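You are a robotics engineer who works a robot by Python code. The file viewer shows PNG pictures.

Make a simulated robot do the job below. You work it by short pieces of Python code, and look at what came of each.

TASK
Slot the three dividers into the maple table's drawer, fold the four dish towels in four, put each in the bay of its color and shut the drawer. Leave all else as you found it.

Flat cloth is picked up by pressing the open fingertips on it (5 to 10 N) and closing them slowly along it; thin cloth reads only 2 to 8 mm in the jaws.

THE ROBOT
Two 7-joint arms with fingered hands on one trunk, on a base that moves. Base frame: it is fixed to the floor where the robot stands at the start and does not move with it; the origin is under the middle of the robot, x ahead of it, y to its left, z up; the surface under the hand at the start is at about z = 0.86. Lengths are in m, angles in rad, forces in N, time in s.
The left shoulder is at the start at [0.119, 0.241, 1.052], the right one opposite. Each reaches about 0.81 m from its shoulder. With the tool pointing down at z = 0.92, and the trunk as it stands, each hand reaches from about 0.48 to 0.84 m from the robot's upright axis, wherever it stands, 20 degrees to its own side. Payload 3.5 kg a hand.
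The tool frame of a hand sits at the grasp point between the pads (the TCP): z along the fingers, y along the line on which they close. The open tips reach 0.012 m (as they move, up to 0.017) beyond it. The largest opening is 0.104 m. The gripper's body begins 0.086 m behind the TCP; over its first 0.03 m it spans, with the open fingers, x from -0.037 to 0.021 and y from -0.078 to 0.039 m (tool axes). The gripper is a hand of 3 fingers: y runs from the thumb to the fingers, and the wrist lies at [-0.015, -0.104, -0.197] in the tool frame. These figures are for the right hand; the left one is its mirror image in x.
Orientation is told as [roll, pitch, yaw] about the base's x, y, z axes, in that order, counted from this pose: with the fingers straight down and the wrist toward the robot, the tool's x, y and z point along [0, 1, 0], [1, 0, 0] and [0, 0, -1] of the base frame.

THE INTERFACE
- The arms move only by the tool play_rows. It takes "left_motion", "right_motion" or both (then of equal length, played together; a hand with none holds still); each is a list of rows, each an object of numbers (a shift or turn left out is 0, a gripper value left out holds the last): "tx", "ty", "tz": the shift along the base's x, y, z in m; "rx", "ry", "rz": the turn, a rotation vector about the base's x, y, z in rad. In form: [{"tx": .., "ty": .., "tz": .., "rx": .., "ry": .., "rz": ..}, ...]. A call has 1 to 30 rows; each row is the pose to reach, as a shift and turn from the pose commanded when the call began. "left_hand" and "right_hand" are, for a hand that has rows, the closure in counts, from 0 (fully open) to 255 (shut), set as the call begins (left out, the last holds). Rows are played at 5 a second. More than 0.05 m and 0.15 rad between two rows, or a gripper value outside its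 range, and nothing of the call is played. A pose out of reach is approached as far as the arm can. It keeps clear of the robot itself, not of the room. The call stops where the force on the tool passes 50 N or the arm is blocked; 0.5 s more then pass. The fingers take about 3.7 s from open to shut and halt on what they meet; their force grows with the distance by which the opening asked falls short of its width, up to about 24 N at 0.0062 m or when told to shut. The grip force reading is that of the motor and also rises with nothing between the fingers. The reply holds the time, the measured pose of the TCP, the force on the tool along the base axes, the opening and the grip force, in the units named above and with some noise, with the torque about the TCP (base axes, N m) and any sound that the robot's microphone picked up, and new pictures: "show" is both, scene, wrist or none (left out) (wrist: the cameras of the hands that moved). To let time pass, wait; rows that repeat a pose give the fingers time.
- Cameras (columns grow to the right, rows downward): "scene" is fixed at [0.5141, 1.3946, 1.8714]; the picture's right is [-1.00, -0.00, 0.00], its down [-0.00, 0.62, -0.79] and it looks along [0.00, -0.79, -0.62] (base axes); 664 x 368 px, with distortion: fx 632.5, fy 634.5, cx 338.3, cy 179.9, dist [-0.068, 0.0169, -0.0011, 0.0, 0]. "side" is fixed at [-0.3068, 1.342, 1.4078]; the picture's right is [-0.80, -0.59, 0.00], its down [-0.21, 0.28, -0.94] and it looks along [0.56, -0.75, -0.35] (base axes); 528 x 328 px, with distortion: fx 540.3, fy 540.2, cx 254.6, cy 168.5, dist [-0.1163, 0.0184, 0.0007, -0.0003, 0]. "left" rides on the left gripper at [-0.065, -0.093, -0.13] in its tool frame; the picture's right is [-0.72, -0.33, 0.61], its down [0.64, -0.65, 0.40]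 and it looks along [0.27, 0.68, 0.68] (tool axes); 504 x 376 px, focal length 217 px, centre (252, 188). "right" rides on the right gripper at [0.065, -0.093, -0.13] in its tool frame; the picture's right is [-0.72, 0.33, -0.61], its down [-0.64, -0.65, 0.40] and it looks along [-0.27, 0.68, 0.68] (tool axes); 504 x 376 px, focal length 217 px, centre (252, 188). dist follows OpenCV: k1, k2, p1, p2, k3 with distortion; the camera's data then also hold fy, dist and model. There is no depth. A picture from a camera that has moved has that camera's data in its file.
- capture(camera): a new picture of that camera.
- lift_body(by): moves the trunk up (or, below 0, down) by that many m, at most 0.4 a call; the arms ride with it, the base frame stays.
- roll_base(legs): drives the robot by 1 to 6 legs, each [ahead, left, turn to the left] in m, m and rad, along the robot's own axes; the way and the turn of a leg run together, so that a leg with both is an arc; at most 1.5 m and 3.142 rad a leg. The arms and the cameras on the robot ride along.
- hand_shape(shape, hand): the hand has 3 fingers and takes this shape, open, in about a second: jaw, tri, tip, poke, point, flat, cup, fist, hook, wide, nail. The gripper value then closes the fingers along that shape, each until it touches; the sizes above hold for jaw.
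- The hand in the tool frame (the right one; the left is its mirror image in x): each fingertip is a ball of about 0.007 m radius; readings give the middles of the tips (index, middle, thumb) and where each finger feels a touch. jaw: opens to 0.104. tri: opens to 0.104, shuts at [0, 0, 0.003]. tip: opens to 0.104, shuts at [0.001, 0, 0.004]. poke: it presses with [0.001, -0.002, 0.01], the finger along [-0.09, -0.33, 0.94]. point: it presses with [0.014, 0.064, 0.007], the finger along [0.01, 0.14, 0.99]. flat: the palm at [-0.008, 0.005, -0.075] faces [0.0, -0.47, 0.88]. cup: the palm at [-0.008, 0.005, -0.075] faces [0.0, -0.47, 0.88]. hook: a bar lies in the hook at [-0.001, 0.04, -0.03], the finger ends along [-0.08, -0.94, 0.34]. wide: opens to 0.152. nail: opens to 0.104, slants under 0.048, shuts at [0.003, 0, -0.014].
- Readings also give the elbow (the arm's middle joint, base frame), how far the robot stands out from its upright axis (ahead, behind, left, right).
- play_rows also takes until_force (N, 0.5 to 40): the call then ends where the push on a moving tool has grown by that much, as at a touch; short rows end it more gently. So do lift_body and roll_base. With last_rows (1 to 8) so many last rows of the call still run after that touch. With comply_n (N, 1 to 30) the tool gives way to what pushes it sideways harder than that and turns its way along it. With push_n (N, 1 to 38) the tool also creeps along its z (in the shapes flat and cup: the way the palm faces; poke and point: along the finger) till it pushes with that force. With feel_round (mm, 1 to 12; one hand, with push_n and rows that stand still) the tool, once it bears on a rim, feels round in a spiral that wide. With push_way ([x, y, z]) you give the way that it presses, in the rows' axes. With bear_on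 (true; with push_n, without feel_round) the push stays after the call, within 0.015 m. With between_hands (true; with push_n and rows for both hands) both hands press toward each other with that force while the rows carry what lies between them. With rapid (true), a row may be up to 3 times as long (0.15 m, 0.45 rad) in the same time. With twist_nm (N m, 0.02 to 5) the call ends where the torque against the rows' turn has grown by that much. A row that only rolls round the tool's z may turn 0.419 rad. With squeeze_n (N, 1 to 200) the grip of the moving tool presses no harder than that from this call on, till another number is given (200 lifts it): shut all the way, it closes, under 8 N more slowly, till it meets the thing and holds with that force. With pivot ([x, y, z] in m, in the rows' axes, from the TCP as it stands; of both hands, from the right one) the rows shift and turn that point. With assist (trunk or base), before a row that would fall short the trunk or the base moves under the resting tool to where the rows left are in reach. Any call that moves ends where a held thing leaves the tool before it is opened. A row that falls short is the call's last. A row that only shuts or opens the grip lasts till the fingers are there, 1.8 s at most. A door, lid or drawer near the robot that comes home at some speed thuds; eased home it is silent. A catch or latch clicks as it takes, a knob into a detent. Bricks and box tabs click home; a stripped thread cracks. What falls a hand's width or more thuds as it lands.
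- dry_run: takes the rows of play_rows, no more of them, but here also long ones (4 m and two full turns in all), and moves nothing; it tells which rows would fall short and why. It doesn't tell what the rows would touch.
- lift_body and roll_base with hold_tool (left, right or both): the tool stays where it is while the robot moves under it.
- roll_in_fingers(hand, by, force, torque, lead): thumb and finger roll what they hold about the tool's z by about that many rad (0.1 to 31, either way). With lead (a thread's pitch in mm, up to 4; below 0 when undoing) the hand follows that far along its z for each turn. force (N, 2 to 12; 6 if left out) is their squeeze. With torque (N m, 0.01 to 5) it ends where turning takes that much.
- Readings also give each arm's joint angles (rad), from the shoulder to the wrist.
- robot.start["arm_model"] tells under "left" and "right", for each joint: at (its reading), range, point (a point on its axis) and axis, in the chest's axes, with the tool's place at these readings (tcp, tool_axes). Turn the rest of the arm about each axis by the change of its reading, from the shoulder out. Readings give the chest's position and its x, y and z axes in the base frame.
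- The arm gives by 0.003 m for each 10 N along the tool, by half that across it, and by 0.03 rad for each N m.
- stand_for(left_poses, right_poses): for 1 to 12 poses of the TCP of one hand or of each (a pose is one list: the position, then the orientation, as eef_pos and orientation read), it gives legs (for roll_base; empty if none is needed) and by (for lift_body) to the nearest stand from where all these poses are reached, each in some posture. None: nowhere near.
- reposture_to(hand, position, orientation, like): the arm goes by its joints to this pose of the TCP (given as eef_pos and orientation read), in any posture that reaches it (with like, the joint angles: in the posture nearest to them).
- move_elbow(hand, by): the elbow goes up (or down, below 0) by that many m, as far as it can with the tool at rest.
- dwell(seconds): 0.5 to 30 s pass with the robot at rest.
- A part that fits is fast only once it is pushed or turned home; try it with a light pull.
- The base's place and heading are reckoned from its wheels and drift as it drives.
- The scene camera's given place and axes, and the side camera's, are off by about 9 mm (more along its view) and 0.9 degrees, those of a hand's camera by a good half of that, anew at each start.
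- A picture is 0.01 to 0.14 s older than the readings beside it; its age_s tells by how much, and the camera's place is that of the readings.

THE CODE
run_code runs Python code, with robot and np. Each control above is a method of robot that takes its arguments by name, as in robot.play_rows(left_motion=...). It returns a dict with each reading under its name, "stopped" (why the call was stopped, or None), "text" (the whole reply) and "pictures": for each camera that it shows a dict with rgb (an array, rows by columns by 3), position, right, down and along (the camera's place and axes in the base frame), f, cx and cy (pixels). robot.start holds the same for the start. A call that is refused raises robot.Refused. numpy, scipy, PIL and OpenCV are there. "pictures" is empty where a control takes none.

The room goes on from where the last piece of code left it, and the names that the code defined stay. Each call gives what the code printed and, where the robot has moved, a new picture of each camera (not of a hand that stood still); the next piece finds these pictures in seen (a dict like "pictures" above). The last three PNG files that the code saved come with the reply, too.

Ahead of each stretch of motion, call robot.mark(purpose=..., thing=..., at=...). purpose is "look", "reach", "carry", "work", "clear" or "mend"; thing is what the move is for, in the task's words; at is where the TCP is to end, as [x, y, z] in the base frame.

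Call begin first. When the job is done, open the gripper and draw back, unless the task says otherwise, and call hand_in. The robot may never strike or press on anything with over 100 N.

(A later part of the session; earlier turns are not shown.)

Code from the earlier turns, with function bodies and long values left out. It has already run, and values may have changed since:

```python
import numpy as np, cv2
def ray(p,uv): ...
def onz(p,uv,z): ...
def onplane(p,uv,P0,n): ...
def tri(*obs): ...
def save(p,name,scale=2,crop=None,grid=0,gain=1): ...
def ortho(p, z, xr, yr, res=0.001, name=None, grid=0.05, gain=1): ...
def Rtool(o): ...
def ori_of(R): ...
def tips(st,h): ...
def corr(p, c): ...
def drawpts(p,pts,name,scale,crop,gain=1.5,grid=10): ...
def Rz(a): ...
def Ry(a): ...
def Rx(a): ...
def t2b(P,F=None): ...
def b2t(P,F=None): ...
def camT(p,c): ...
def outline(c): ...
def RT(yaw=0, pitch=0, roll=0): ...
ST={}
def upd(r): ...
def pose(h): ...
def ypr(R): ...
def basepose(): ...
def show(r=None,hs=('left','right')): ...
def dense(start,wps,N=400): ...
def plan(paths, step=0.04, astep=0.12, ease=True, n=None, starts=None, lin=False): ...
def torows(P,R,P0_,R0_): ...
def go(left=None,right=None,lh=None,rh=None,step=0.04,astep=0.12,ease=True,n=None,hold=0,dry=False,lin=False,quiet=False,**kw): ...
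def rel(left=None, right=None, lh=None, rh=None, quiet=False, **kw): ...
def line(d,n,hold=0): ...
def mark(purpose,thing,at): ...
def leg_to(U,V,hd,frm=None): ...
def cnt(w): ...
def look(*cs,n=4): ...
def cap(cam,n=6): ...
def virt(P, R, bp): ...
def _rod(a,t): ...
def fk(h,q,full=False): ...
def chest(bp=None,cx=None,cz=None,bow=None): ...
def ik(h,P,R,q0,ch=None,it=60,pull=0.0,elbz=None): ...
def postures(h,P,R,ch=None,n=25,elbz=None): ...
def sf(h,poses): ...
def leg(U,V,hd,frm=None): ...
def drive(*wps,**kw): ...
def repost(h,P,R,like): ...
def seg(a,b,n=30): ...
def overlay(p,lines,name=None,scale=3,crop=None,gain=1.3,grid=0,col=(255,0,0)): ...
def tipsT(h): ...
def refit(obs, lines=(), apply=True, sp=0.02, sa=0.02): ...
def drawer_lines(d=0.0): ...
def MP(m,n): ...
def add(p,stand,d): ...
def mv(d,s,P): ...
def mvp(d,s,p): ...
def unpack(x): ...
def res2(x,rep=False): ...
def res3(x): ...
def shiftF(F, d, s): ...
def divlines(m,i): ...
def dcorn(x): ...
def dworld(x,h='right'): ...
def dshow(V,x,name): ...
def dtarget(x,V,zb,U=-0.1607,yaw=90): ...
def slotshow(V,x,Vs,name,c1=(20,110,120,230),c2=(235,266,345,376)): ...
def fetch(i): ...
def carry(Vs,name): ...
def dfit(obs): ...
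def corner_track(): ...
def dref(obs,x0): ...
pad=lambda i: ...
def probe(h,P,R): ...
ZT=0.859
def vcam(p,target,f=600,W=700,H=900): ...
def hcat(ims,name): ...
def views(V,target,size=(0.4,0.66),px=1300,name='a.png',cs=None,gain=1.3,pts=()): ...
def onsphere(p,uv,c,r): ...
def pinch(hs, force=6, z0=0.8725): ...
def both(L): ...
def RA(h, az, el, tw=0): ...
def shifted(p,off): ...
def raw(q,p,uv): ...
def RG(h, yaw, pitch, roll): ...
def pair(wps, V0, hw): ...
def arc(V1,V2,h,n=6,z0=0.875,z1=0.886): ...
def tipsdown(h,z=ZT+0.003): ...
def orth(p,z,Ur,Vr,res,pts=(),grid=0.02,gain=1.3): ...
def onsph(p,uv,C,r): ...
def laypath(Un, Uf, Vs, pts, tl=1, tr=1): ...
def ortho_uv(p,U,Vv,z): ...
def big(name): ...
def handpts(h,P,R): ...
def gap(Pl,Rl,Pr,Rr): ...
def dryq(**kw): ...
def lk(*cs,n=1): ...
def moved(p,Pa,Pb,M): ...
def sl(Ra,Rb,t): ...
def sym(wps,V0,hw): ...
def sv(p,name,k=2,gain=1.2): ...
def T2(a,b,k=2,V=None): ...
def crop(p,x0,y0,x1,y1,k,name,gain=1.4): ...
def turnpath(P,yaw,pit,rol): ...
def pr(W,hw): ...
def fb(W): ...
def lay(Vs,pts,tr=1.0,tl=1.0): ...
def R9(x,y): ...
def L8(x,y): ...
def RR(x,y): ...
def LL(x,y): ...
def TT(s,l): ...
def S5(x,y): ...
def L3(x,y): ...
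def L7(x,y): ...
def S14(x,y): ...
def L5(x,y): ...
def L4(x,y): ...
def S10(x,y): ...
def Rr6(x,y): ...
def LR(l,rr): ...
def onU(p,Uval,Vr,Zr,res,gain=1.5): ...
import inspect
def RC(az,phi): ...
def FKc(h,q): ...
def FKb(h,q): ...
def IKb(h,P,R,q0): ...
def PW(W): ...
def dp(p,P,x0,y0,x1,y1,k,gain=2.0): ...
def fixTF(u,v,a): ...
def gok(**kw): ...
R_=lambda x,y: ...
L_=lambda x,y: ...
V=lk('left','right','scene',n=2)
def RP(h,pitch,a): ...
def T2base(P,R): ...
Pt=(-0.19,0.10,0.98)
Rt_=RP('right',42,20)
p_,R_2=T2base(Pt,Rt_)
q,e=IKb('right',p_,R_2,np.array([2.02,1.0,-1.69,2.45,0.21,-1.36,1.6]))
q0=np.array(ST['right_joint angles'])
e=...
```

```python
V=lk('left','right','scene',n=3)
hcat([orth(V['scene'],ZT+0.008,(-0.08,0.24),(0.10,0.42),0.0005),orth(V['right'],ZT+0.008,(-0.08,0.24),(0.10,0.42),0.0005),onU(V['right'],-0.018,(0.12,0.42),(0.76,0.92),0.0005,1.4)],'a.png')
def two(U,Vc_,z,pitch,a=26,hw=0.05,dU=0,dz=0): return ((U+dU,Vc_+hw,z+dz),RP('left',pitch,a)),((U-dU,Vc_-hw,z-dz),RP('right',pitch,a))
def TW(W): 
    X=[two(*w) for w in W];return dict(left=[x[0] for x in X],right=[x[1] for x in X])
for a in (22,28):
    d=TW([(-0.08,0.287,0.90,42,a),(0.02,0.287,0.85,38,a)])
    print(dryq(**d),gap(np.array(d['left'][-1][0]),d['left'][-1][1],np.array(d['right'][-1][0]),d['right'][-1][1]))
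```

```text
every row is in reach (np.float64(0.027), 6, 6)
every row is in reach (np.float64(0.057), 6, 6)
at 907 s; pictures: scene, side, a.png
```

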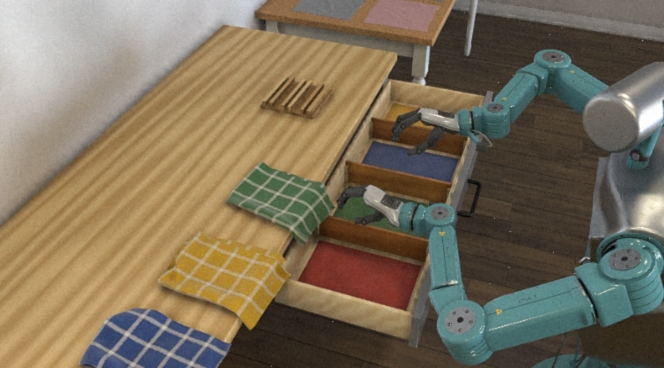

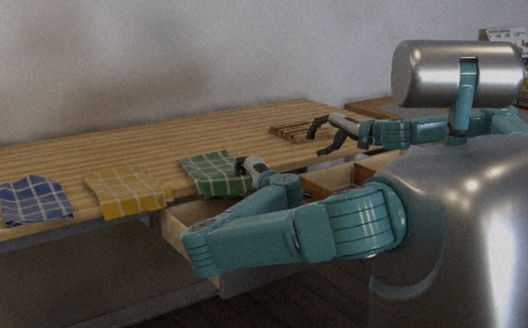

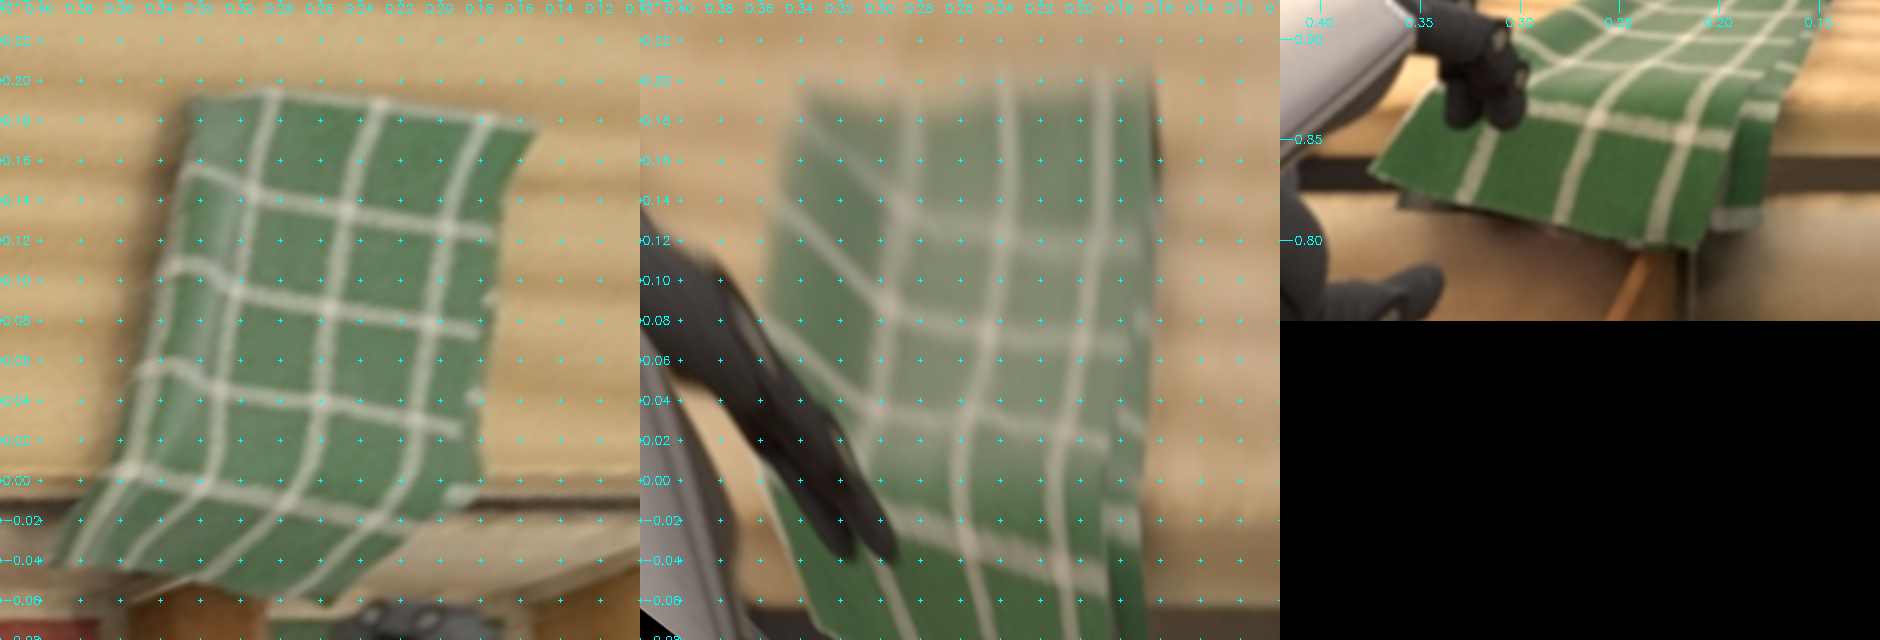

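```python
def tcp_for(h,finger,R,w):
    # TCP so that the mid point of the two finger tips is at 'finger'
    sx=1 if h=='right' else -1
    off=np.array([-0.0025*sx,w/2+0.007,0.0035])
    return np.array(finger,float)-R@off
def tcp_th(h,thumb,R,w):
    return np.array(thumb,float)-R@np.array([0,-(w/2+0.008),0.003])
w=0.085
Rl_=RP('left',31,26);Rr_=RP('right',31,26)
Tl=tcp_for('left',(0.032,0.322,0.886),Rl_,w);Tr=tcp_for('right',(0.028,0.226,0.881),Rr_,w)
print(Tl,Tr)
Lw=[(Tl+np.array([-0.06,0.0,0.03]),RP('left',38,20)),(Tl+np.array([-0.008,0,0.016]),Rl_),(Tl,Rl_)]
Rw=[(Tr+np.array([-0.08,-0.05,0.055]),RP('right',36,24)),(Tr+np.array([-0.008,0,0.018]),Rr_),(Tr,Rr_)]
print([gap(np.array(a[0]),a[1],np.array(b[0]),b[1]) for a,b in zip(Lw,Rw)])
mark('reach','green towel',tuple(Tl))
r=gok(left=Lw,right=Rw,lh=cnt(w),rh=cnt(w),step=0.03)
print(np.round(tipsT('left'),4),np.round(tipsT('right'),4))
V=lk('left','right','scene',n=2)
hcat([crop(V['left'],130,100,504,376,2.6,None,1.7),crop(V['right'],0,100,374,376,2.6,None,1.5)],'a.png')
```

```text
[-0.0126  0.3213  0.8641] [-0.0166  0.2267  0.8591]
[(np.float64(0.076), 6, 6), (np.float64(0.042), 6, 6), (np.float64(0.042), 6, 6)]
t=909.5 stopped=None base [-0.82   0.213 -1.729] chest z 1.0556
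  left [-0.0126  0.3217  0.8642] [ -0.1  31.3 -25.8] F [-0.2  0.7  0.4] w 0.0853 gf 0.0 elb [-0.43  0.57  0.98] q [1.57, 0.54, -1.38, 1.18, 0.51, -0.38, 1.27]
  right [-0.0171  0.2268  0.8592] [-0.2 31.1 26.4] F [-0.4  1.2 -3.1] w 0.0834 gf 0.0 elb [-0.41 -0.04  1.  ] q [1.71, 0.09, -1.68, 0.88, 0.32, -0.4, 1.73]
  | left joints allow a turn about the tool's z of: [0.873, -1.571]
  | right joints allow a turn about the tool's z of: [0.873, -0.698]
[[ 0.0297  0.3146  0.8884]
 [ 0.033   0.3299  0.8829]
 [-0.0549  0.32    0.8354]] [[ 0.0251  0.2333  0.8839]
 [ 0.0296  0.2185  0.8772]
 [-0.0595  0.2282  0.8303]]
at 910 s; pictures: scene, right, left, side, a.png
```

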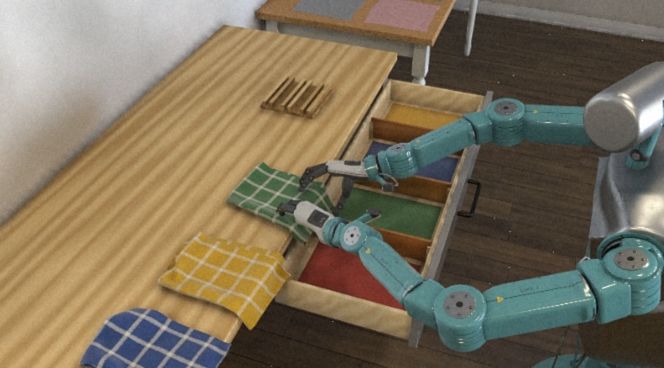

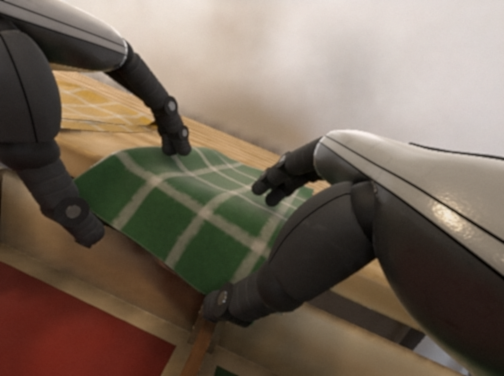

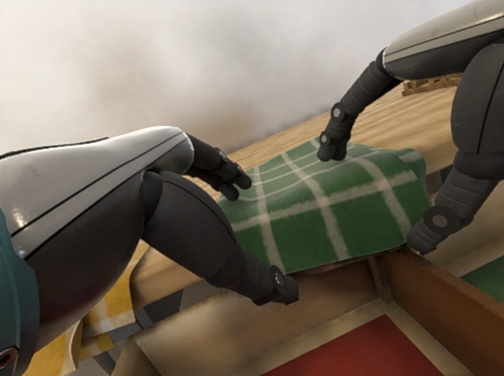

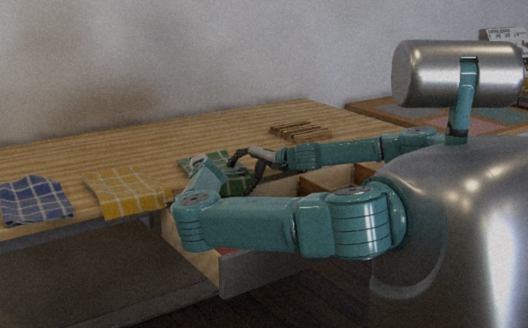

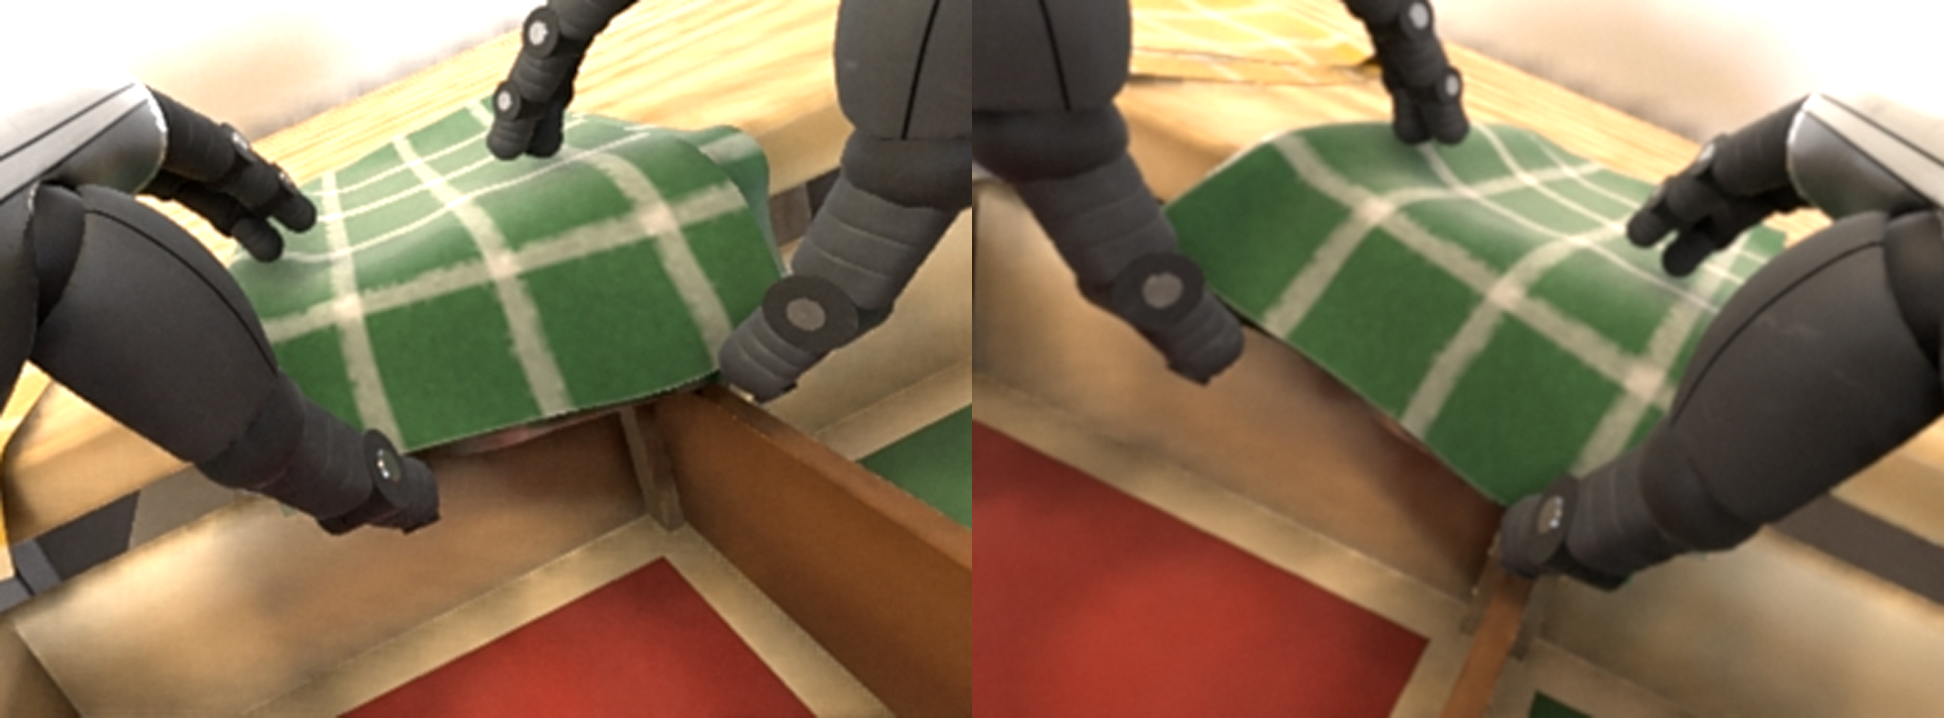

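```python
mark('work','green towel',(0.005,0.322,0.85))
r=rel(left=[(0,0,-0.006),(0,0,-0.009)]+[(0,0,-0.009)]*3,right=[(0,0,-0.003),(0,0,-0.005)]+[(0,0,-0.005)]*3,push_n=3,push_way=[0,0,-1])
print(np.round(tipsT('left'),4),np.round(tipsT('right'),4))
n=7
r=rel(left=[(0.019*(i+1)/n,0,0) for i in range(n)],right=[(0.036*(i+1)/n,0,0) for i in range(n)],push_n=3,push_way=[0,0,-1])
print(np.round(tipsT('left'),4),np.round(tipsT('right'),4))
V=lk('left','right','scene',n=2)
hcat([crop(V['left'],130,100,504,376,2.6,None,1.7),crop(V['right'],0,100,374,376,2.6,None,1.5)],'a.png')
```

```text
t=911.1 stopped=None base [-0.82   0.213 -1.729] chest z 1.0558
  left [-0.0131  0.3216  0.8509] [ -0.1  31.4 -25.8] F [-0.1  0.2  1.5] w 0.0855 gf 0.1 elb [-0.43  0.57  0.97] q [1.53, 0.52, -1.36, 1.16, 0.47, -0.36, 1.28]
  right [-0.0172  0.2274  0.8494] [-0.1 31.5 26.2] F [-1.9 -0.3  2.7] w 0.0842 gf 0.0 elb [-0.41 -0.04  1.  ] q [1.68, 0.08, -1.66, 0.86, 0.27, -0.38, 1.74]
  | left joints allow a turn about the tool's z of: [0.873, -1.571]
  | right joints allow a turn about the tool's z of: [0.873, -0.698]
[[ 0.0291  0.3145  0.8752]
 [ 0.0345  0.3301  0.8698]
 [-0.0553  0.32    0.822 ]] [[ 0.0247  0.234   0.8744]
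 [ 0.0301  0.2196  0.8692]
 [-0.0595  0.2287  0.8202]]
t=913.1 stopped=None base [-0.82   0.213 -1.729] chest z 1.0516
  left [0.0055 0.3218 0.8506] [  0.   31.3 -25.9] F [-1.   0.6  2.6] w 0.0861 gf 0.2 elb [-0.42  0.55  0.98] q [1.59, 0.48, -1.43, 1.03, 0.58, -0.29, 1.22]
  right [0.0163 0.2279 0.8514] [-0.  31.5 26.2] F [-1.7  1.2  2. ] w 0.0838 gf 0.1 elb [-0.42  0.03  1.  ] q [1.74, -0.14, -1.98, 0.38, 0.86, -0.11, 1.47]
  | right hand out of reach, approached as far as the arm can: row 7 (row 7: the arm is stretched; short by 0.003 m and 0.0 rad)
  | left joints allow a turn about the tool's z of: [0.698, -1.396]
  | right joints allow a turn about the tool's z of: [0.349, 0.0]
[[ 0.0477  0.3148  0.8748]
 [ 0.053   0.3303  0.8694]
 [-0.0368  0.32    0.8218]] [[ 0.0583  0.2346  0.8764]
 [ 0.0622  0.22    0.8695]
 [-0.0259  0.2292  0.8222]]
at 913 s; pictures: scene, right, left, side, a.png
```

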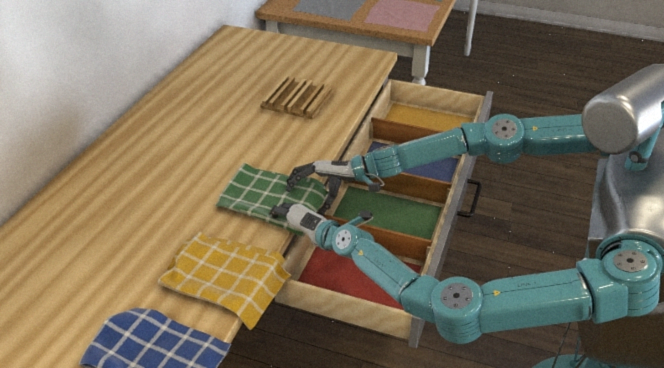

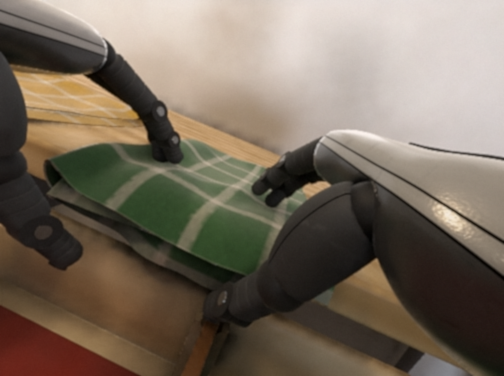

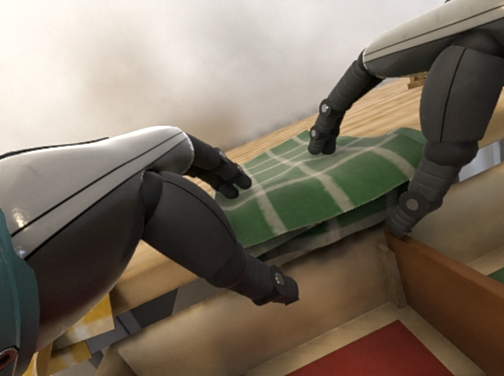

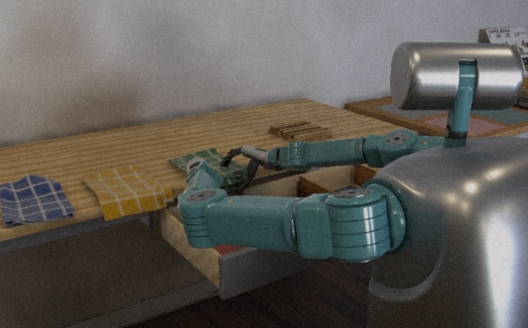

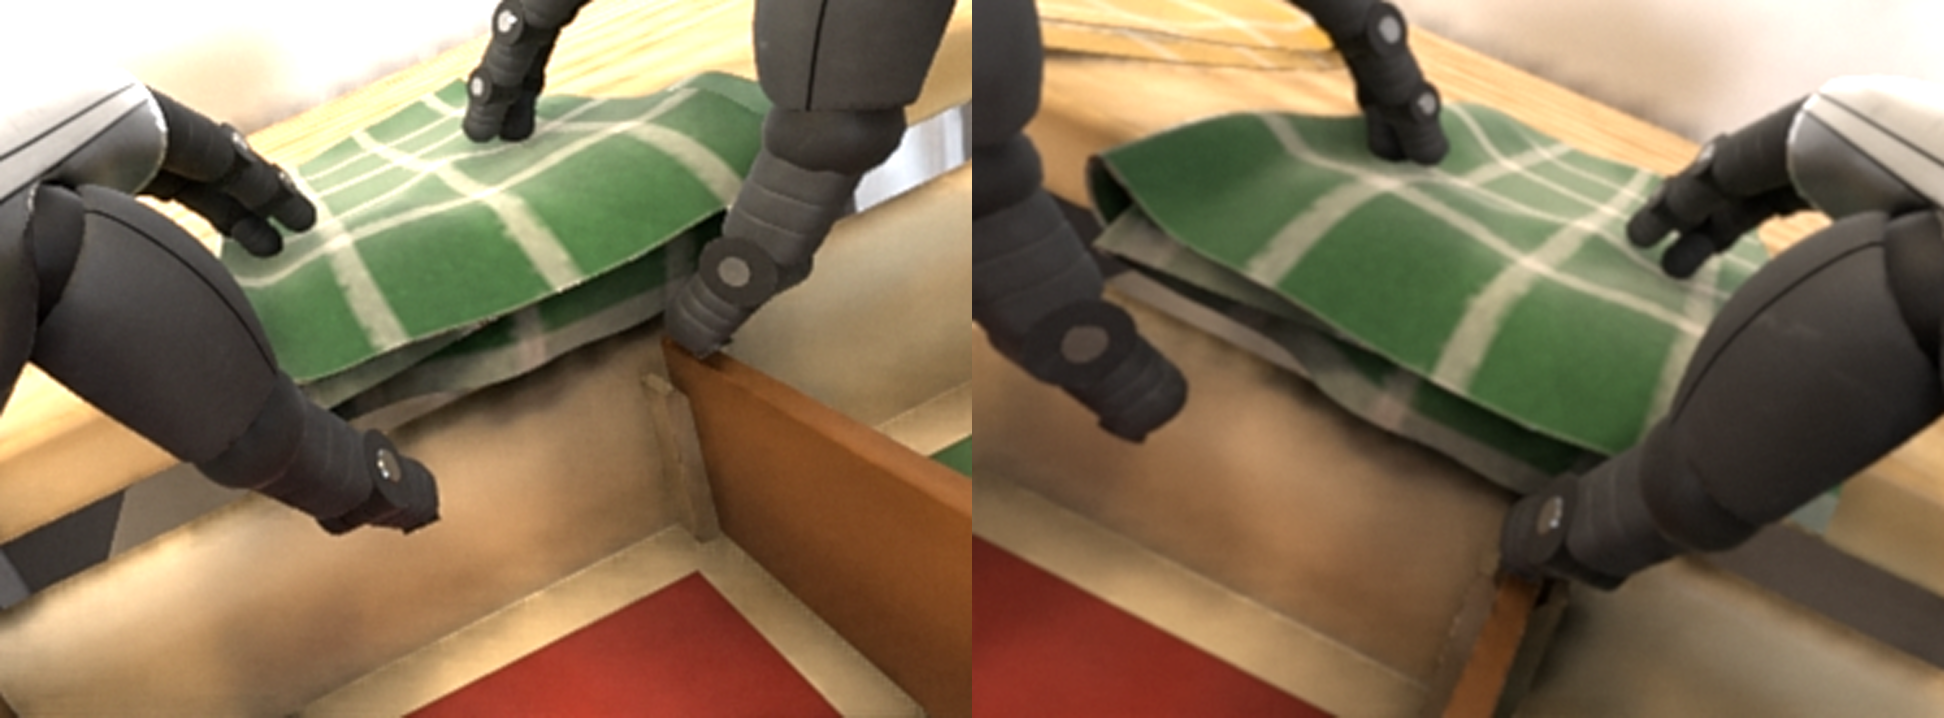

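```python
hcat([crop(V['left'],230,170,430,270,5,None,2.6),crop(V['right'],30,150,230,310,4.5,None,2.2)],'a.png')
L_=lambda x,y:(130+x/2.6-0.3,100+y/2.6-0.3);R_=lambda x,y:((x-972)/2.6-0.3,100+y/2.6-0.3)
for n_,a,b in [('top s2',L_(568,290),R_(1452,388)),('top s3',L_(393,347),R_(1262,280)),('3rd s2',L_(535,362),R_(1385,428))]:
    print(n_,tri((V['left'],a),(V['right'],b)))
```

```text
top s2 (array([-0.0193,  0.2591,  0.8424]), [0.1, 0.1])
top s3 (array([-0.0219,  0.3089,  0.8499]), [0.3, 0.4])
3rd s2 (array([-0.0168,  0.2726,  0.8233]), [1.5, 1.7])
at 913 s; pictures: a.png
```

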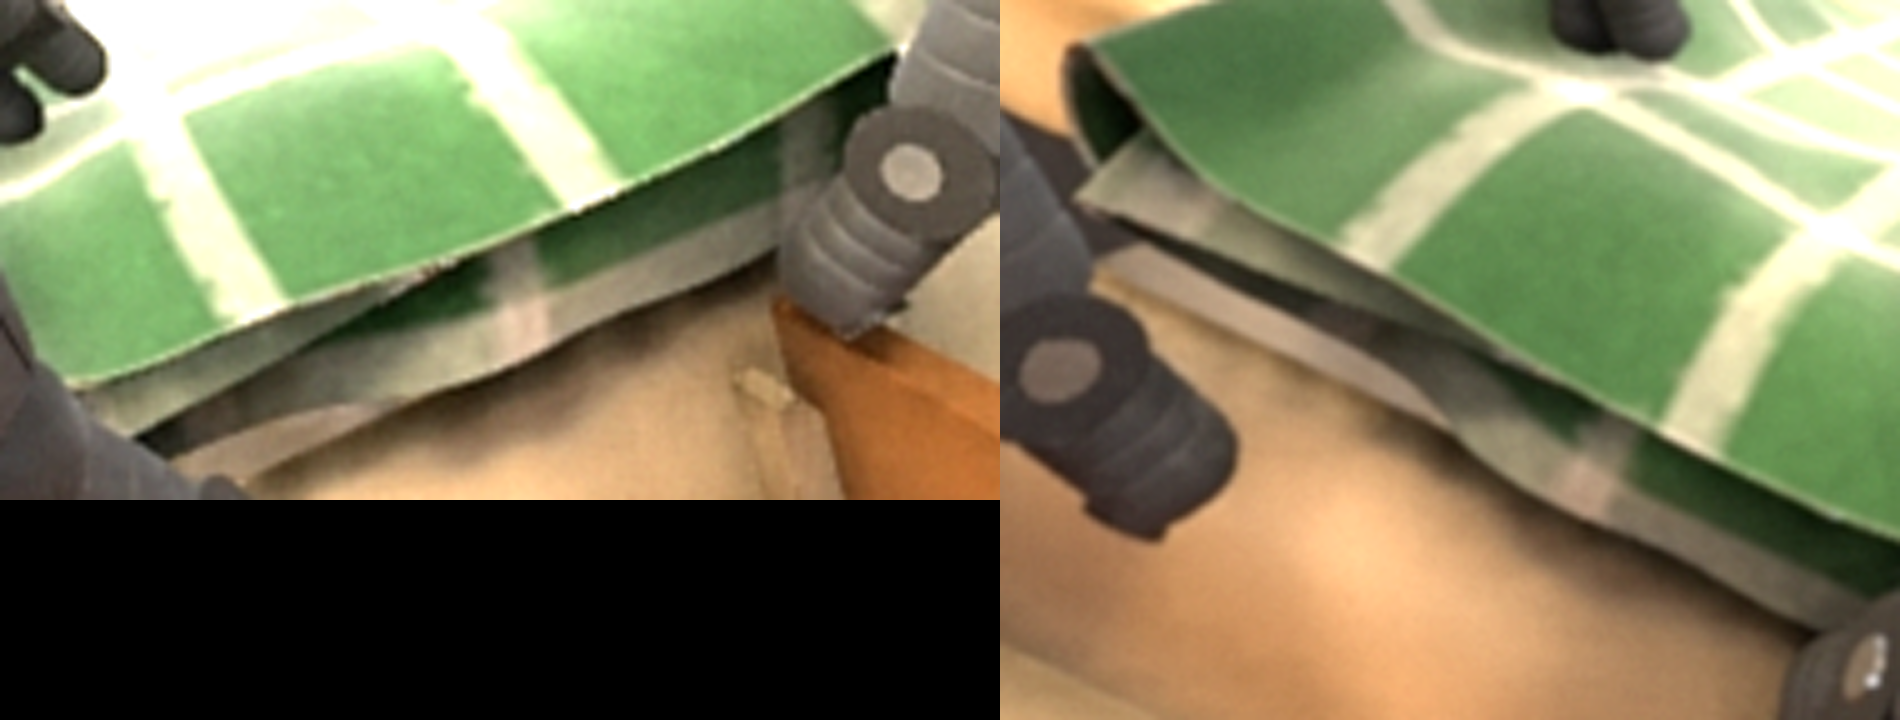

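```python
r=robot.roll_base(legs=[[0.05,0,0]],hold_tool='both');upd(r);show()
n=4
r=rel(left=[(0.006*(i+1)/n,0,0) for i in range(n)],right=[(0.008*(i+1)/n,0,0) for i in range(n)],push_n=3,push_way=[0,0,-1])
print(np.round(tipsT('left'),4),np.round(tipsT('right'),4))
V=lk('left','right','scene',n=2)
hcat([crop(V['left'],230,170,450,280,4.5,None,2.6),crop(V['right'],30,150,250,340,4.3,None,2.2)],'a.png')
```

```text
t=915.1 stopped=None base [-0.776  0.21  -1.959] chest z 1.0516
  left [0.0058 0.3217 0.8504] [  0.   31.3 -25.9] F [ 0.1 -0.1  3.2] w 0.0857 gf 0.0 elb [-0.39  0.59  0.95] q [1.46, 0.62, -1.27, 1.38, 0.38, -0.48, 1.32]
  right [0.0151 0.2275 0.8505] [-0.1 31.4 26.2] F [0.9 1.3 0.9] w 0.084 gf 0.1 elb [-0.36 -0.06  0.99] q [1.67, 0.16, -1.61, 1.03, 0.23, -0.49, 1.74]
t=916.4 stopped=None base [-0.776  0.21  -1.959] chest z 1.0517
  left [0.0108 0.3217 0.8509] [ -0.1  31.7 -25.8] F [-2.   0.5  3.2] w 0.0855 gf 0.2 elb [-0.39  0.59  0.95] q [1.47, 0.61, -1.28, 1.35, 0.39, -0.46, 1.31]
  right [0.0231 0.2281 0.8502] [-0.  32.1 26.2] F [-3.  -0.4  2.8] w 0.0836 gf 0.0 elb [-0.36 -0.05  0.99] q [1.66, 0.13, -1.6, 0.97, 0.22, -0.45, 1.73]
  | left joints allow a turn about the tool's z of: [1.222, -1.92]
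  | right joints allow a turn about the tool's z of: [1.047, -0.873]
[[ 0.0529  0.3146  0.8754]
 [ 0.057   0.3293  0.8699]
 [-0.0313  0.3201  0.8218]] [[ 0.0648  0.2347  0.8756]
 [ 0.0686  0.2198  0.8694]
 [-0.0189  0.2294  0.8206]]
at 916 s; pictures: scene, right, left, side, a.png
```

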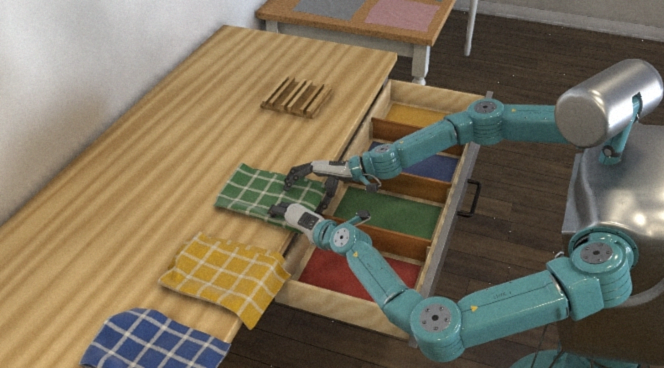

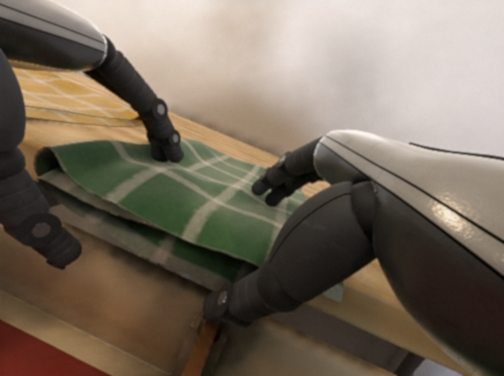

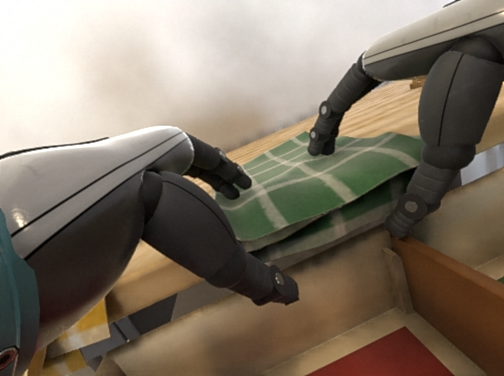

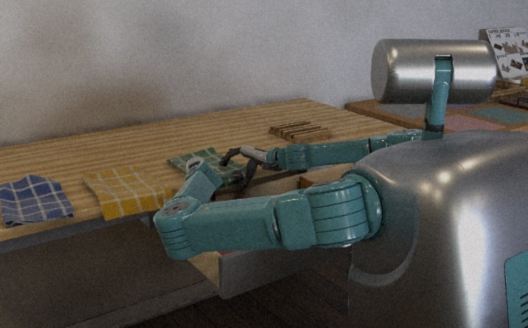

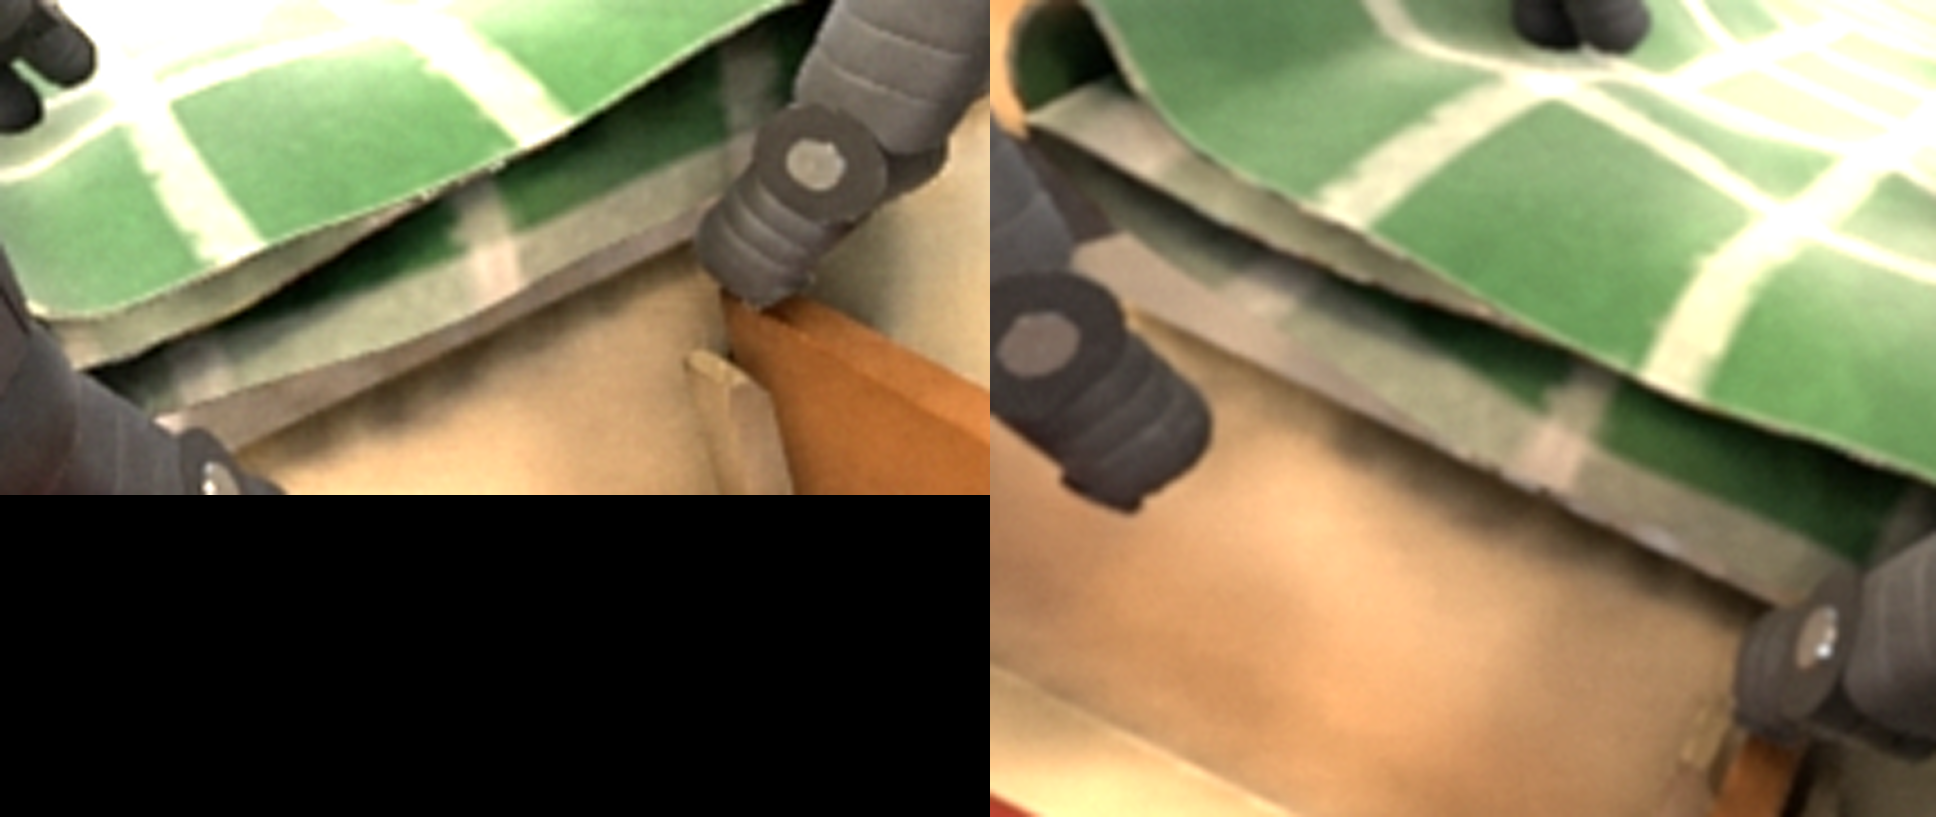

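```python
print(tri((V['left'],(340.7,235.2)),(V['right'],(158.7,263.6))))
n=3
r=rel(left=[(0.003*(i+1)/n,0,0) for i in range(n)],right=[(0.007*(i+1)/n,0,0) for i in range(n)],push_n=3,push_way=[0,0,-1])
print(np.round(tipsT('left'),4),np.round(tipsT('right'),4))
V=lk('left','right','scene',n=4)
hcat([crop(V['left'],230,150,450,280,4.5,None,2.6),crop(V['right'],30,150,250,340,4.3,None,2.2)],'a.png')
```

```text
(array([-0.0164,  0.27  ,  0.8283]), [1.5, 1.8])
t=917.4 stopped=None base [-0.776  0.21  -1.959] chest z 1.0517
  left [0.0141 0.3221 0.8504] [  0.   31.5 -25.8] F [-1.1  0.5  2.1] w 0.0859 gf 0.1 elb [-0.39  0.58  0.95] q [1.47, 0.6, -1.28, 1.33, 0.4, -0.45, 1.31]
  right [0.0301 0.2283 0.85  ] [-0.  32.1 26.2] F [-3.  -0.3  2.6] w 0.0838 gf 0.0 elb [-0.36 -0.05  0.99] q [1.66, 0.1, -1.61, 0.91, 0.24, -0.42, 1.71]
  | left joints allow a turn about the tool's z of: [1.222, -1.92]
  | right joints allow a turn about the tool's z of: [1.047, -0.698]
[[ 0.0563  0.3151  0.8748]
 [ 0.0616  0.3308  0.8694]
 [-0.028   0.3203  0.8215]] [[ 0.0718  0.235   0.8754]
 [ 0.0771  0.2196  0.8697]
 [-0.0119  0.2296  0.8204]]
at 917 s; pictures: scene, right, left, side, a.png
```

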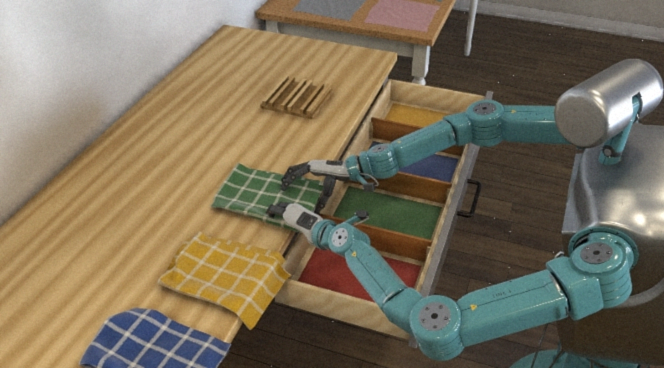

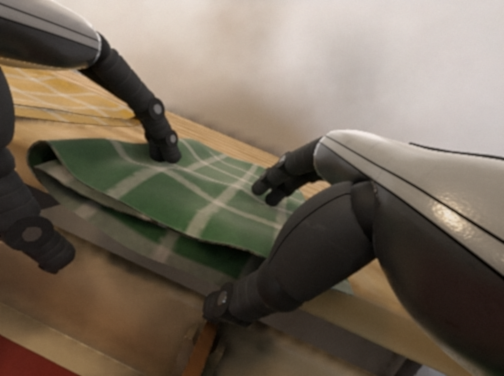

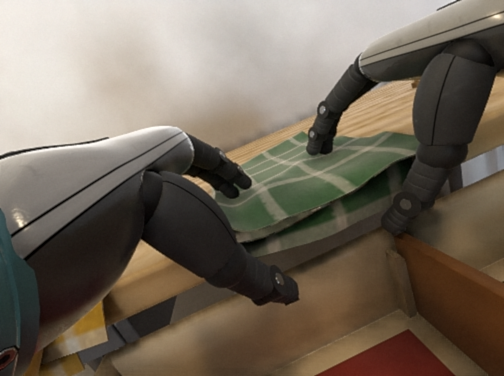

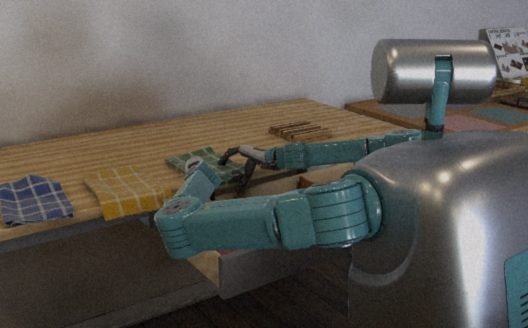

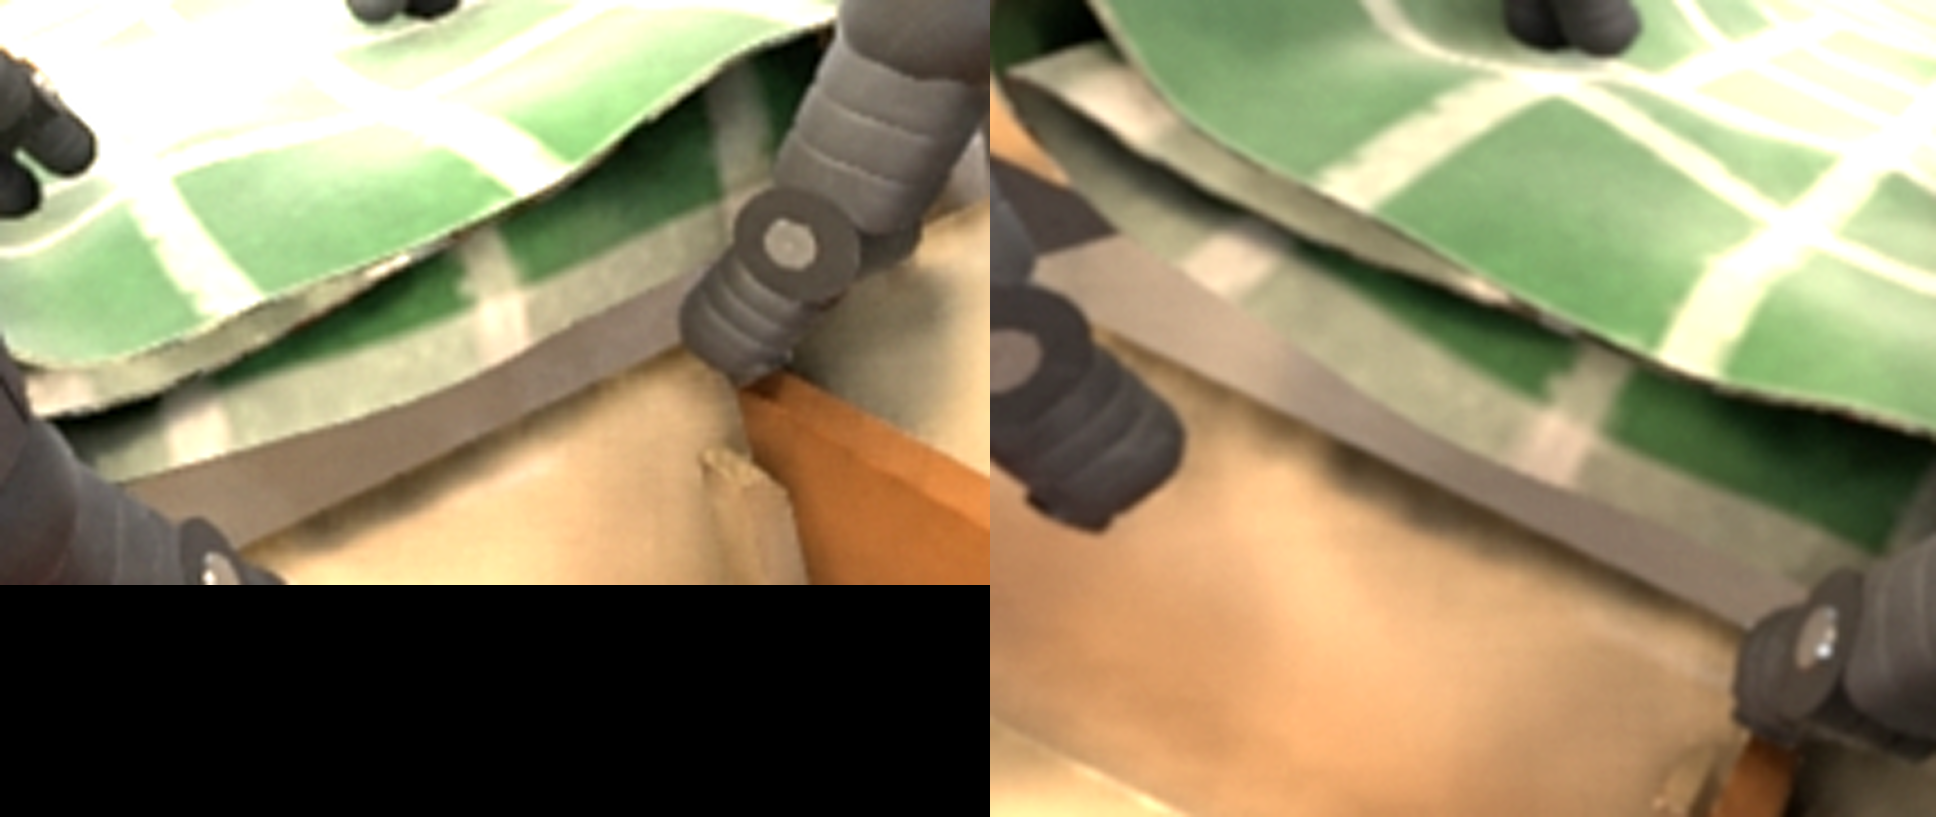

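```python
def scoop(h,Vv,w0,p0,th0,pitch=57,a=26,w=0.048,zlow=0.826,Uin=-0.002,Ue=-0.0095):
    # returns way points: rotate about the thumb tip while the opening goes w0->w, then rise and slide in
    R1=RP(h,(p0+pitch)/2,a);R2=RP(h,pitch,a)
    A=[(tcp_th(h,((th0[0]+Ue)/2-0.003,Vv,zlow),R1,(w0+w)/2),R1),(tcp_th(h,(Ue,Vv,zlow),R2,w),R2)]
    B=[(tcp_th(h,(Ue,Vv,0.857),R2,w),R2),(tcp_th(h,(Uin,Vv,0.869),R2,w),R2)]
    return A,B
mark('reach','green towel',(0.012,0.325,0.893))
A,B=scoop('left',0.325,0.085,31.5,(-0.028,0.32,0.8215))
print([np.round(x[0],3) for x in A+B])
Pr,Rr=pose('right');print([gap(x[0],x[1],Pr,Rr) for x in A+B])
r=gok(left=A,lh=cnt(0.048),n=7,hold=2)
print(np.round(tipsT('left'),4),np.round(tipsT('right'),4))
V=lk('left','right',n=2)
hcat([crop(V['left'],200,150,420,320,4.5,None,2.6),crop(V['right'],0,100,220,300,4.3,None,2.2)],'a.png')
```

```text
[array([0.006, 0.326, 0.857]), array([0.006, 0.326, 0.854]), array([0.006, 0.326, 0.885]), array([0.013, 0.326, 0.897])]
[(np.float64(0.056), 6, 6), (np.float64(0.074), 6, 6), (np.float64(0.06), 6, 6), (np.float64(0.054), 6, 6)]
t=919.4 stopped=stopped in row 8 (left hand): the arm was blocked (forearm on something outside); the commanded pose is now the measured one base [-0.776  0.21  -1.959] chest z 1.0513
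  left [0.0051 0.3286 0.8628] [ -0.2  55.8 -26.1] F [-5.7 -0.1  1.4] w 0.029 gf 5.1 elb [-0.44  0.56  0.85] q [0.99, 0.45, -0.68, 1.39, -0.44, -0.18, 1.41]
  | left_touch: [-, -, [0.003, -0.0226, 0.0106]]
  | left joints allow a turn about the tool's z of: [5.236, -3.665]
  | the left forearm leant on something, up to 49 N
  | hardest press of base, trunk or arm so far: 45 N
  | stops so far: 1
  | stopped in row 8 (left hand): the arm was blocked (forearm on something outside); the commanded pose is now the measured one
[[ 0.015   0.3215  0.8764]
 [ 0.0227  0.3368  0.8761]
 [-0.0068  0.3264  0.8445]] [[ 0.0721  0.2347  0.8764]
 [ 0.0765  0.2202  0.8697]
 [-0.0111  0.2291  0.8208]]
at 919 s; hardest press of base, trunk or arm so far: 45 N; pictures: scene, left, side, a.png
```

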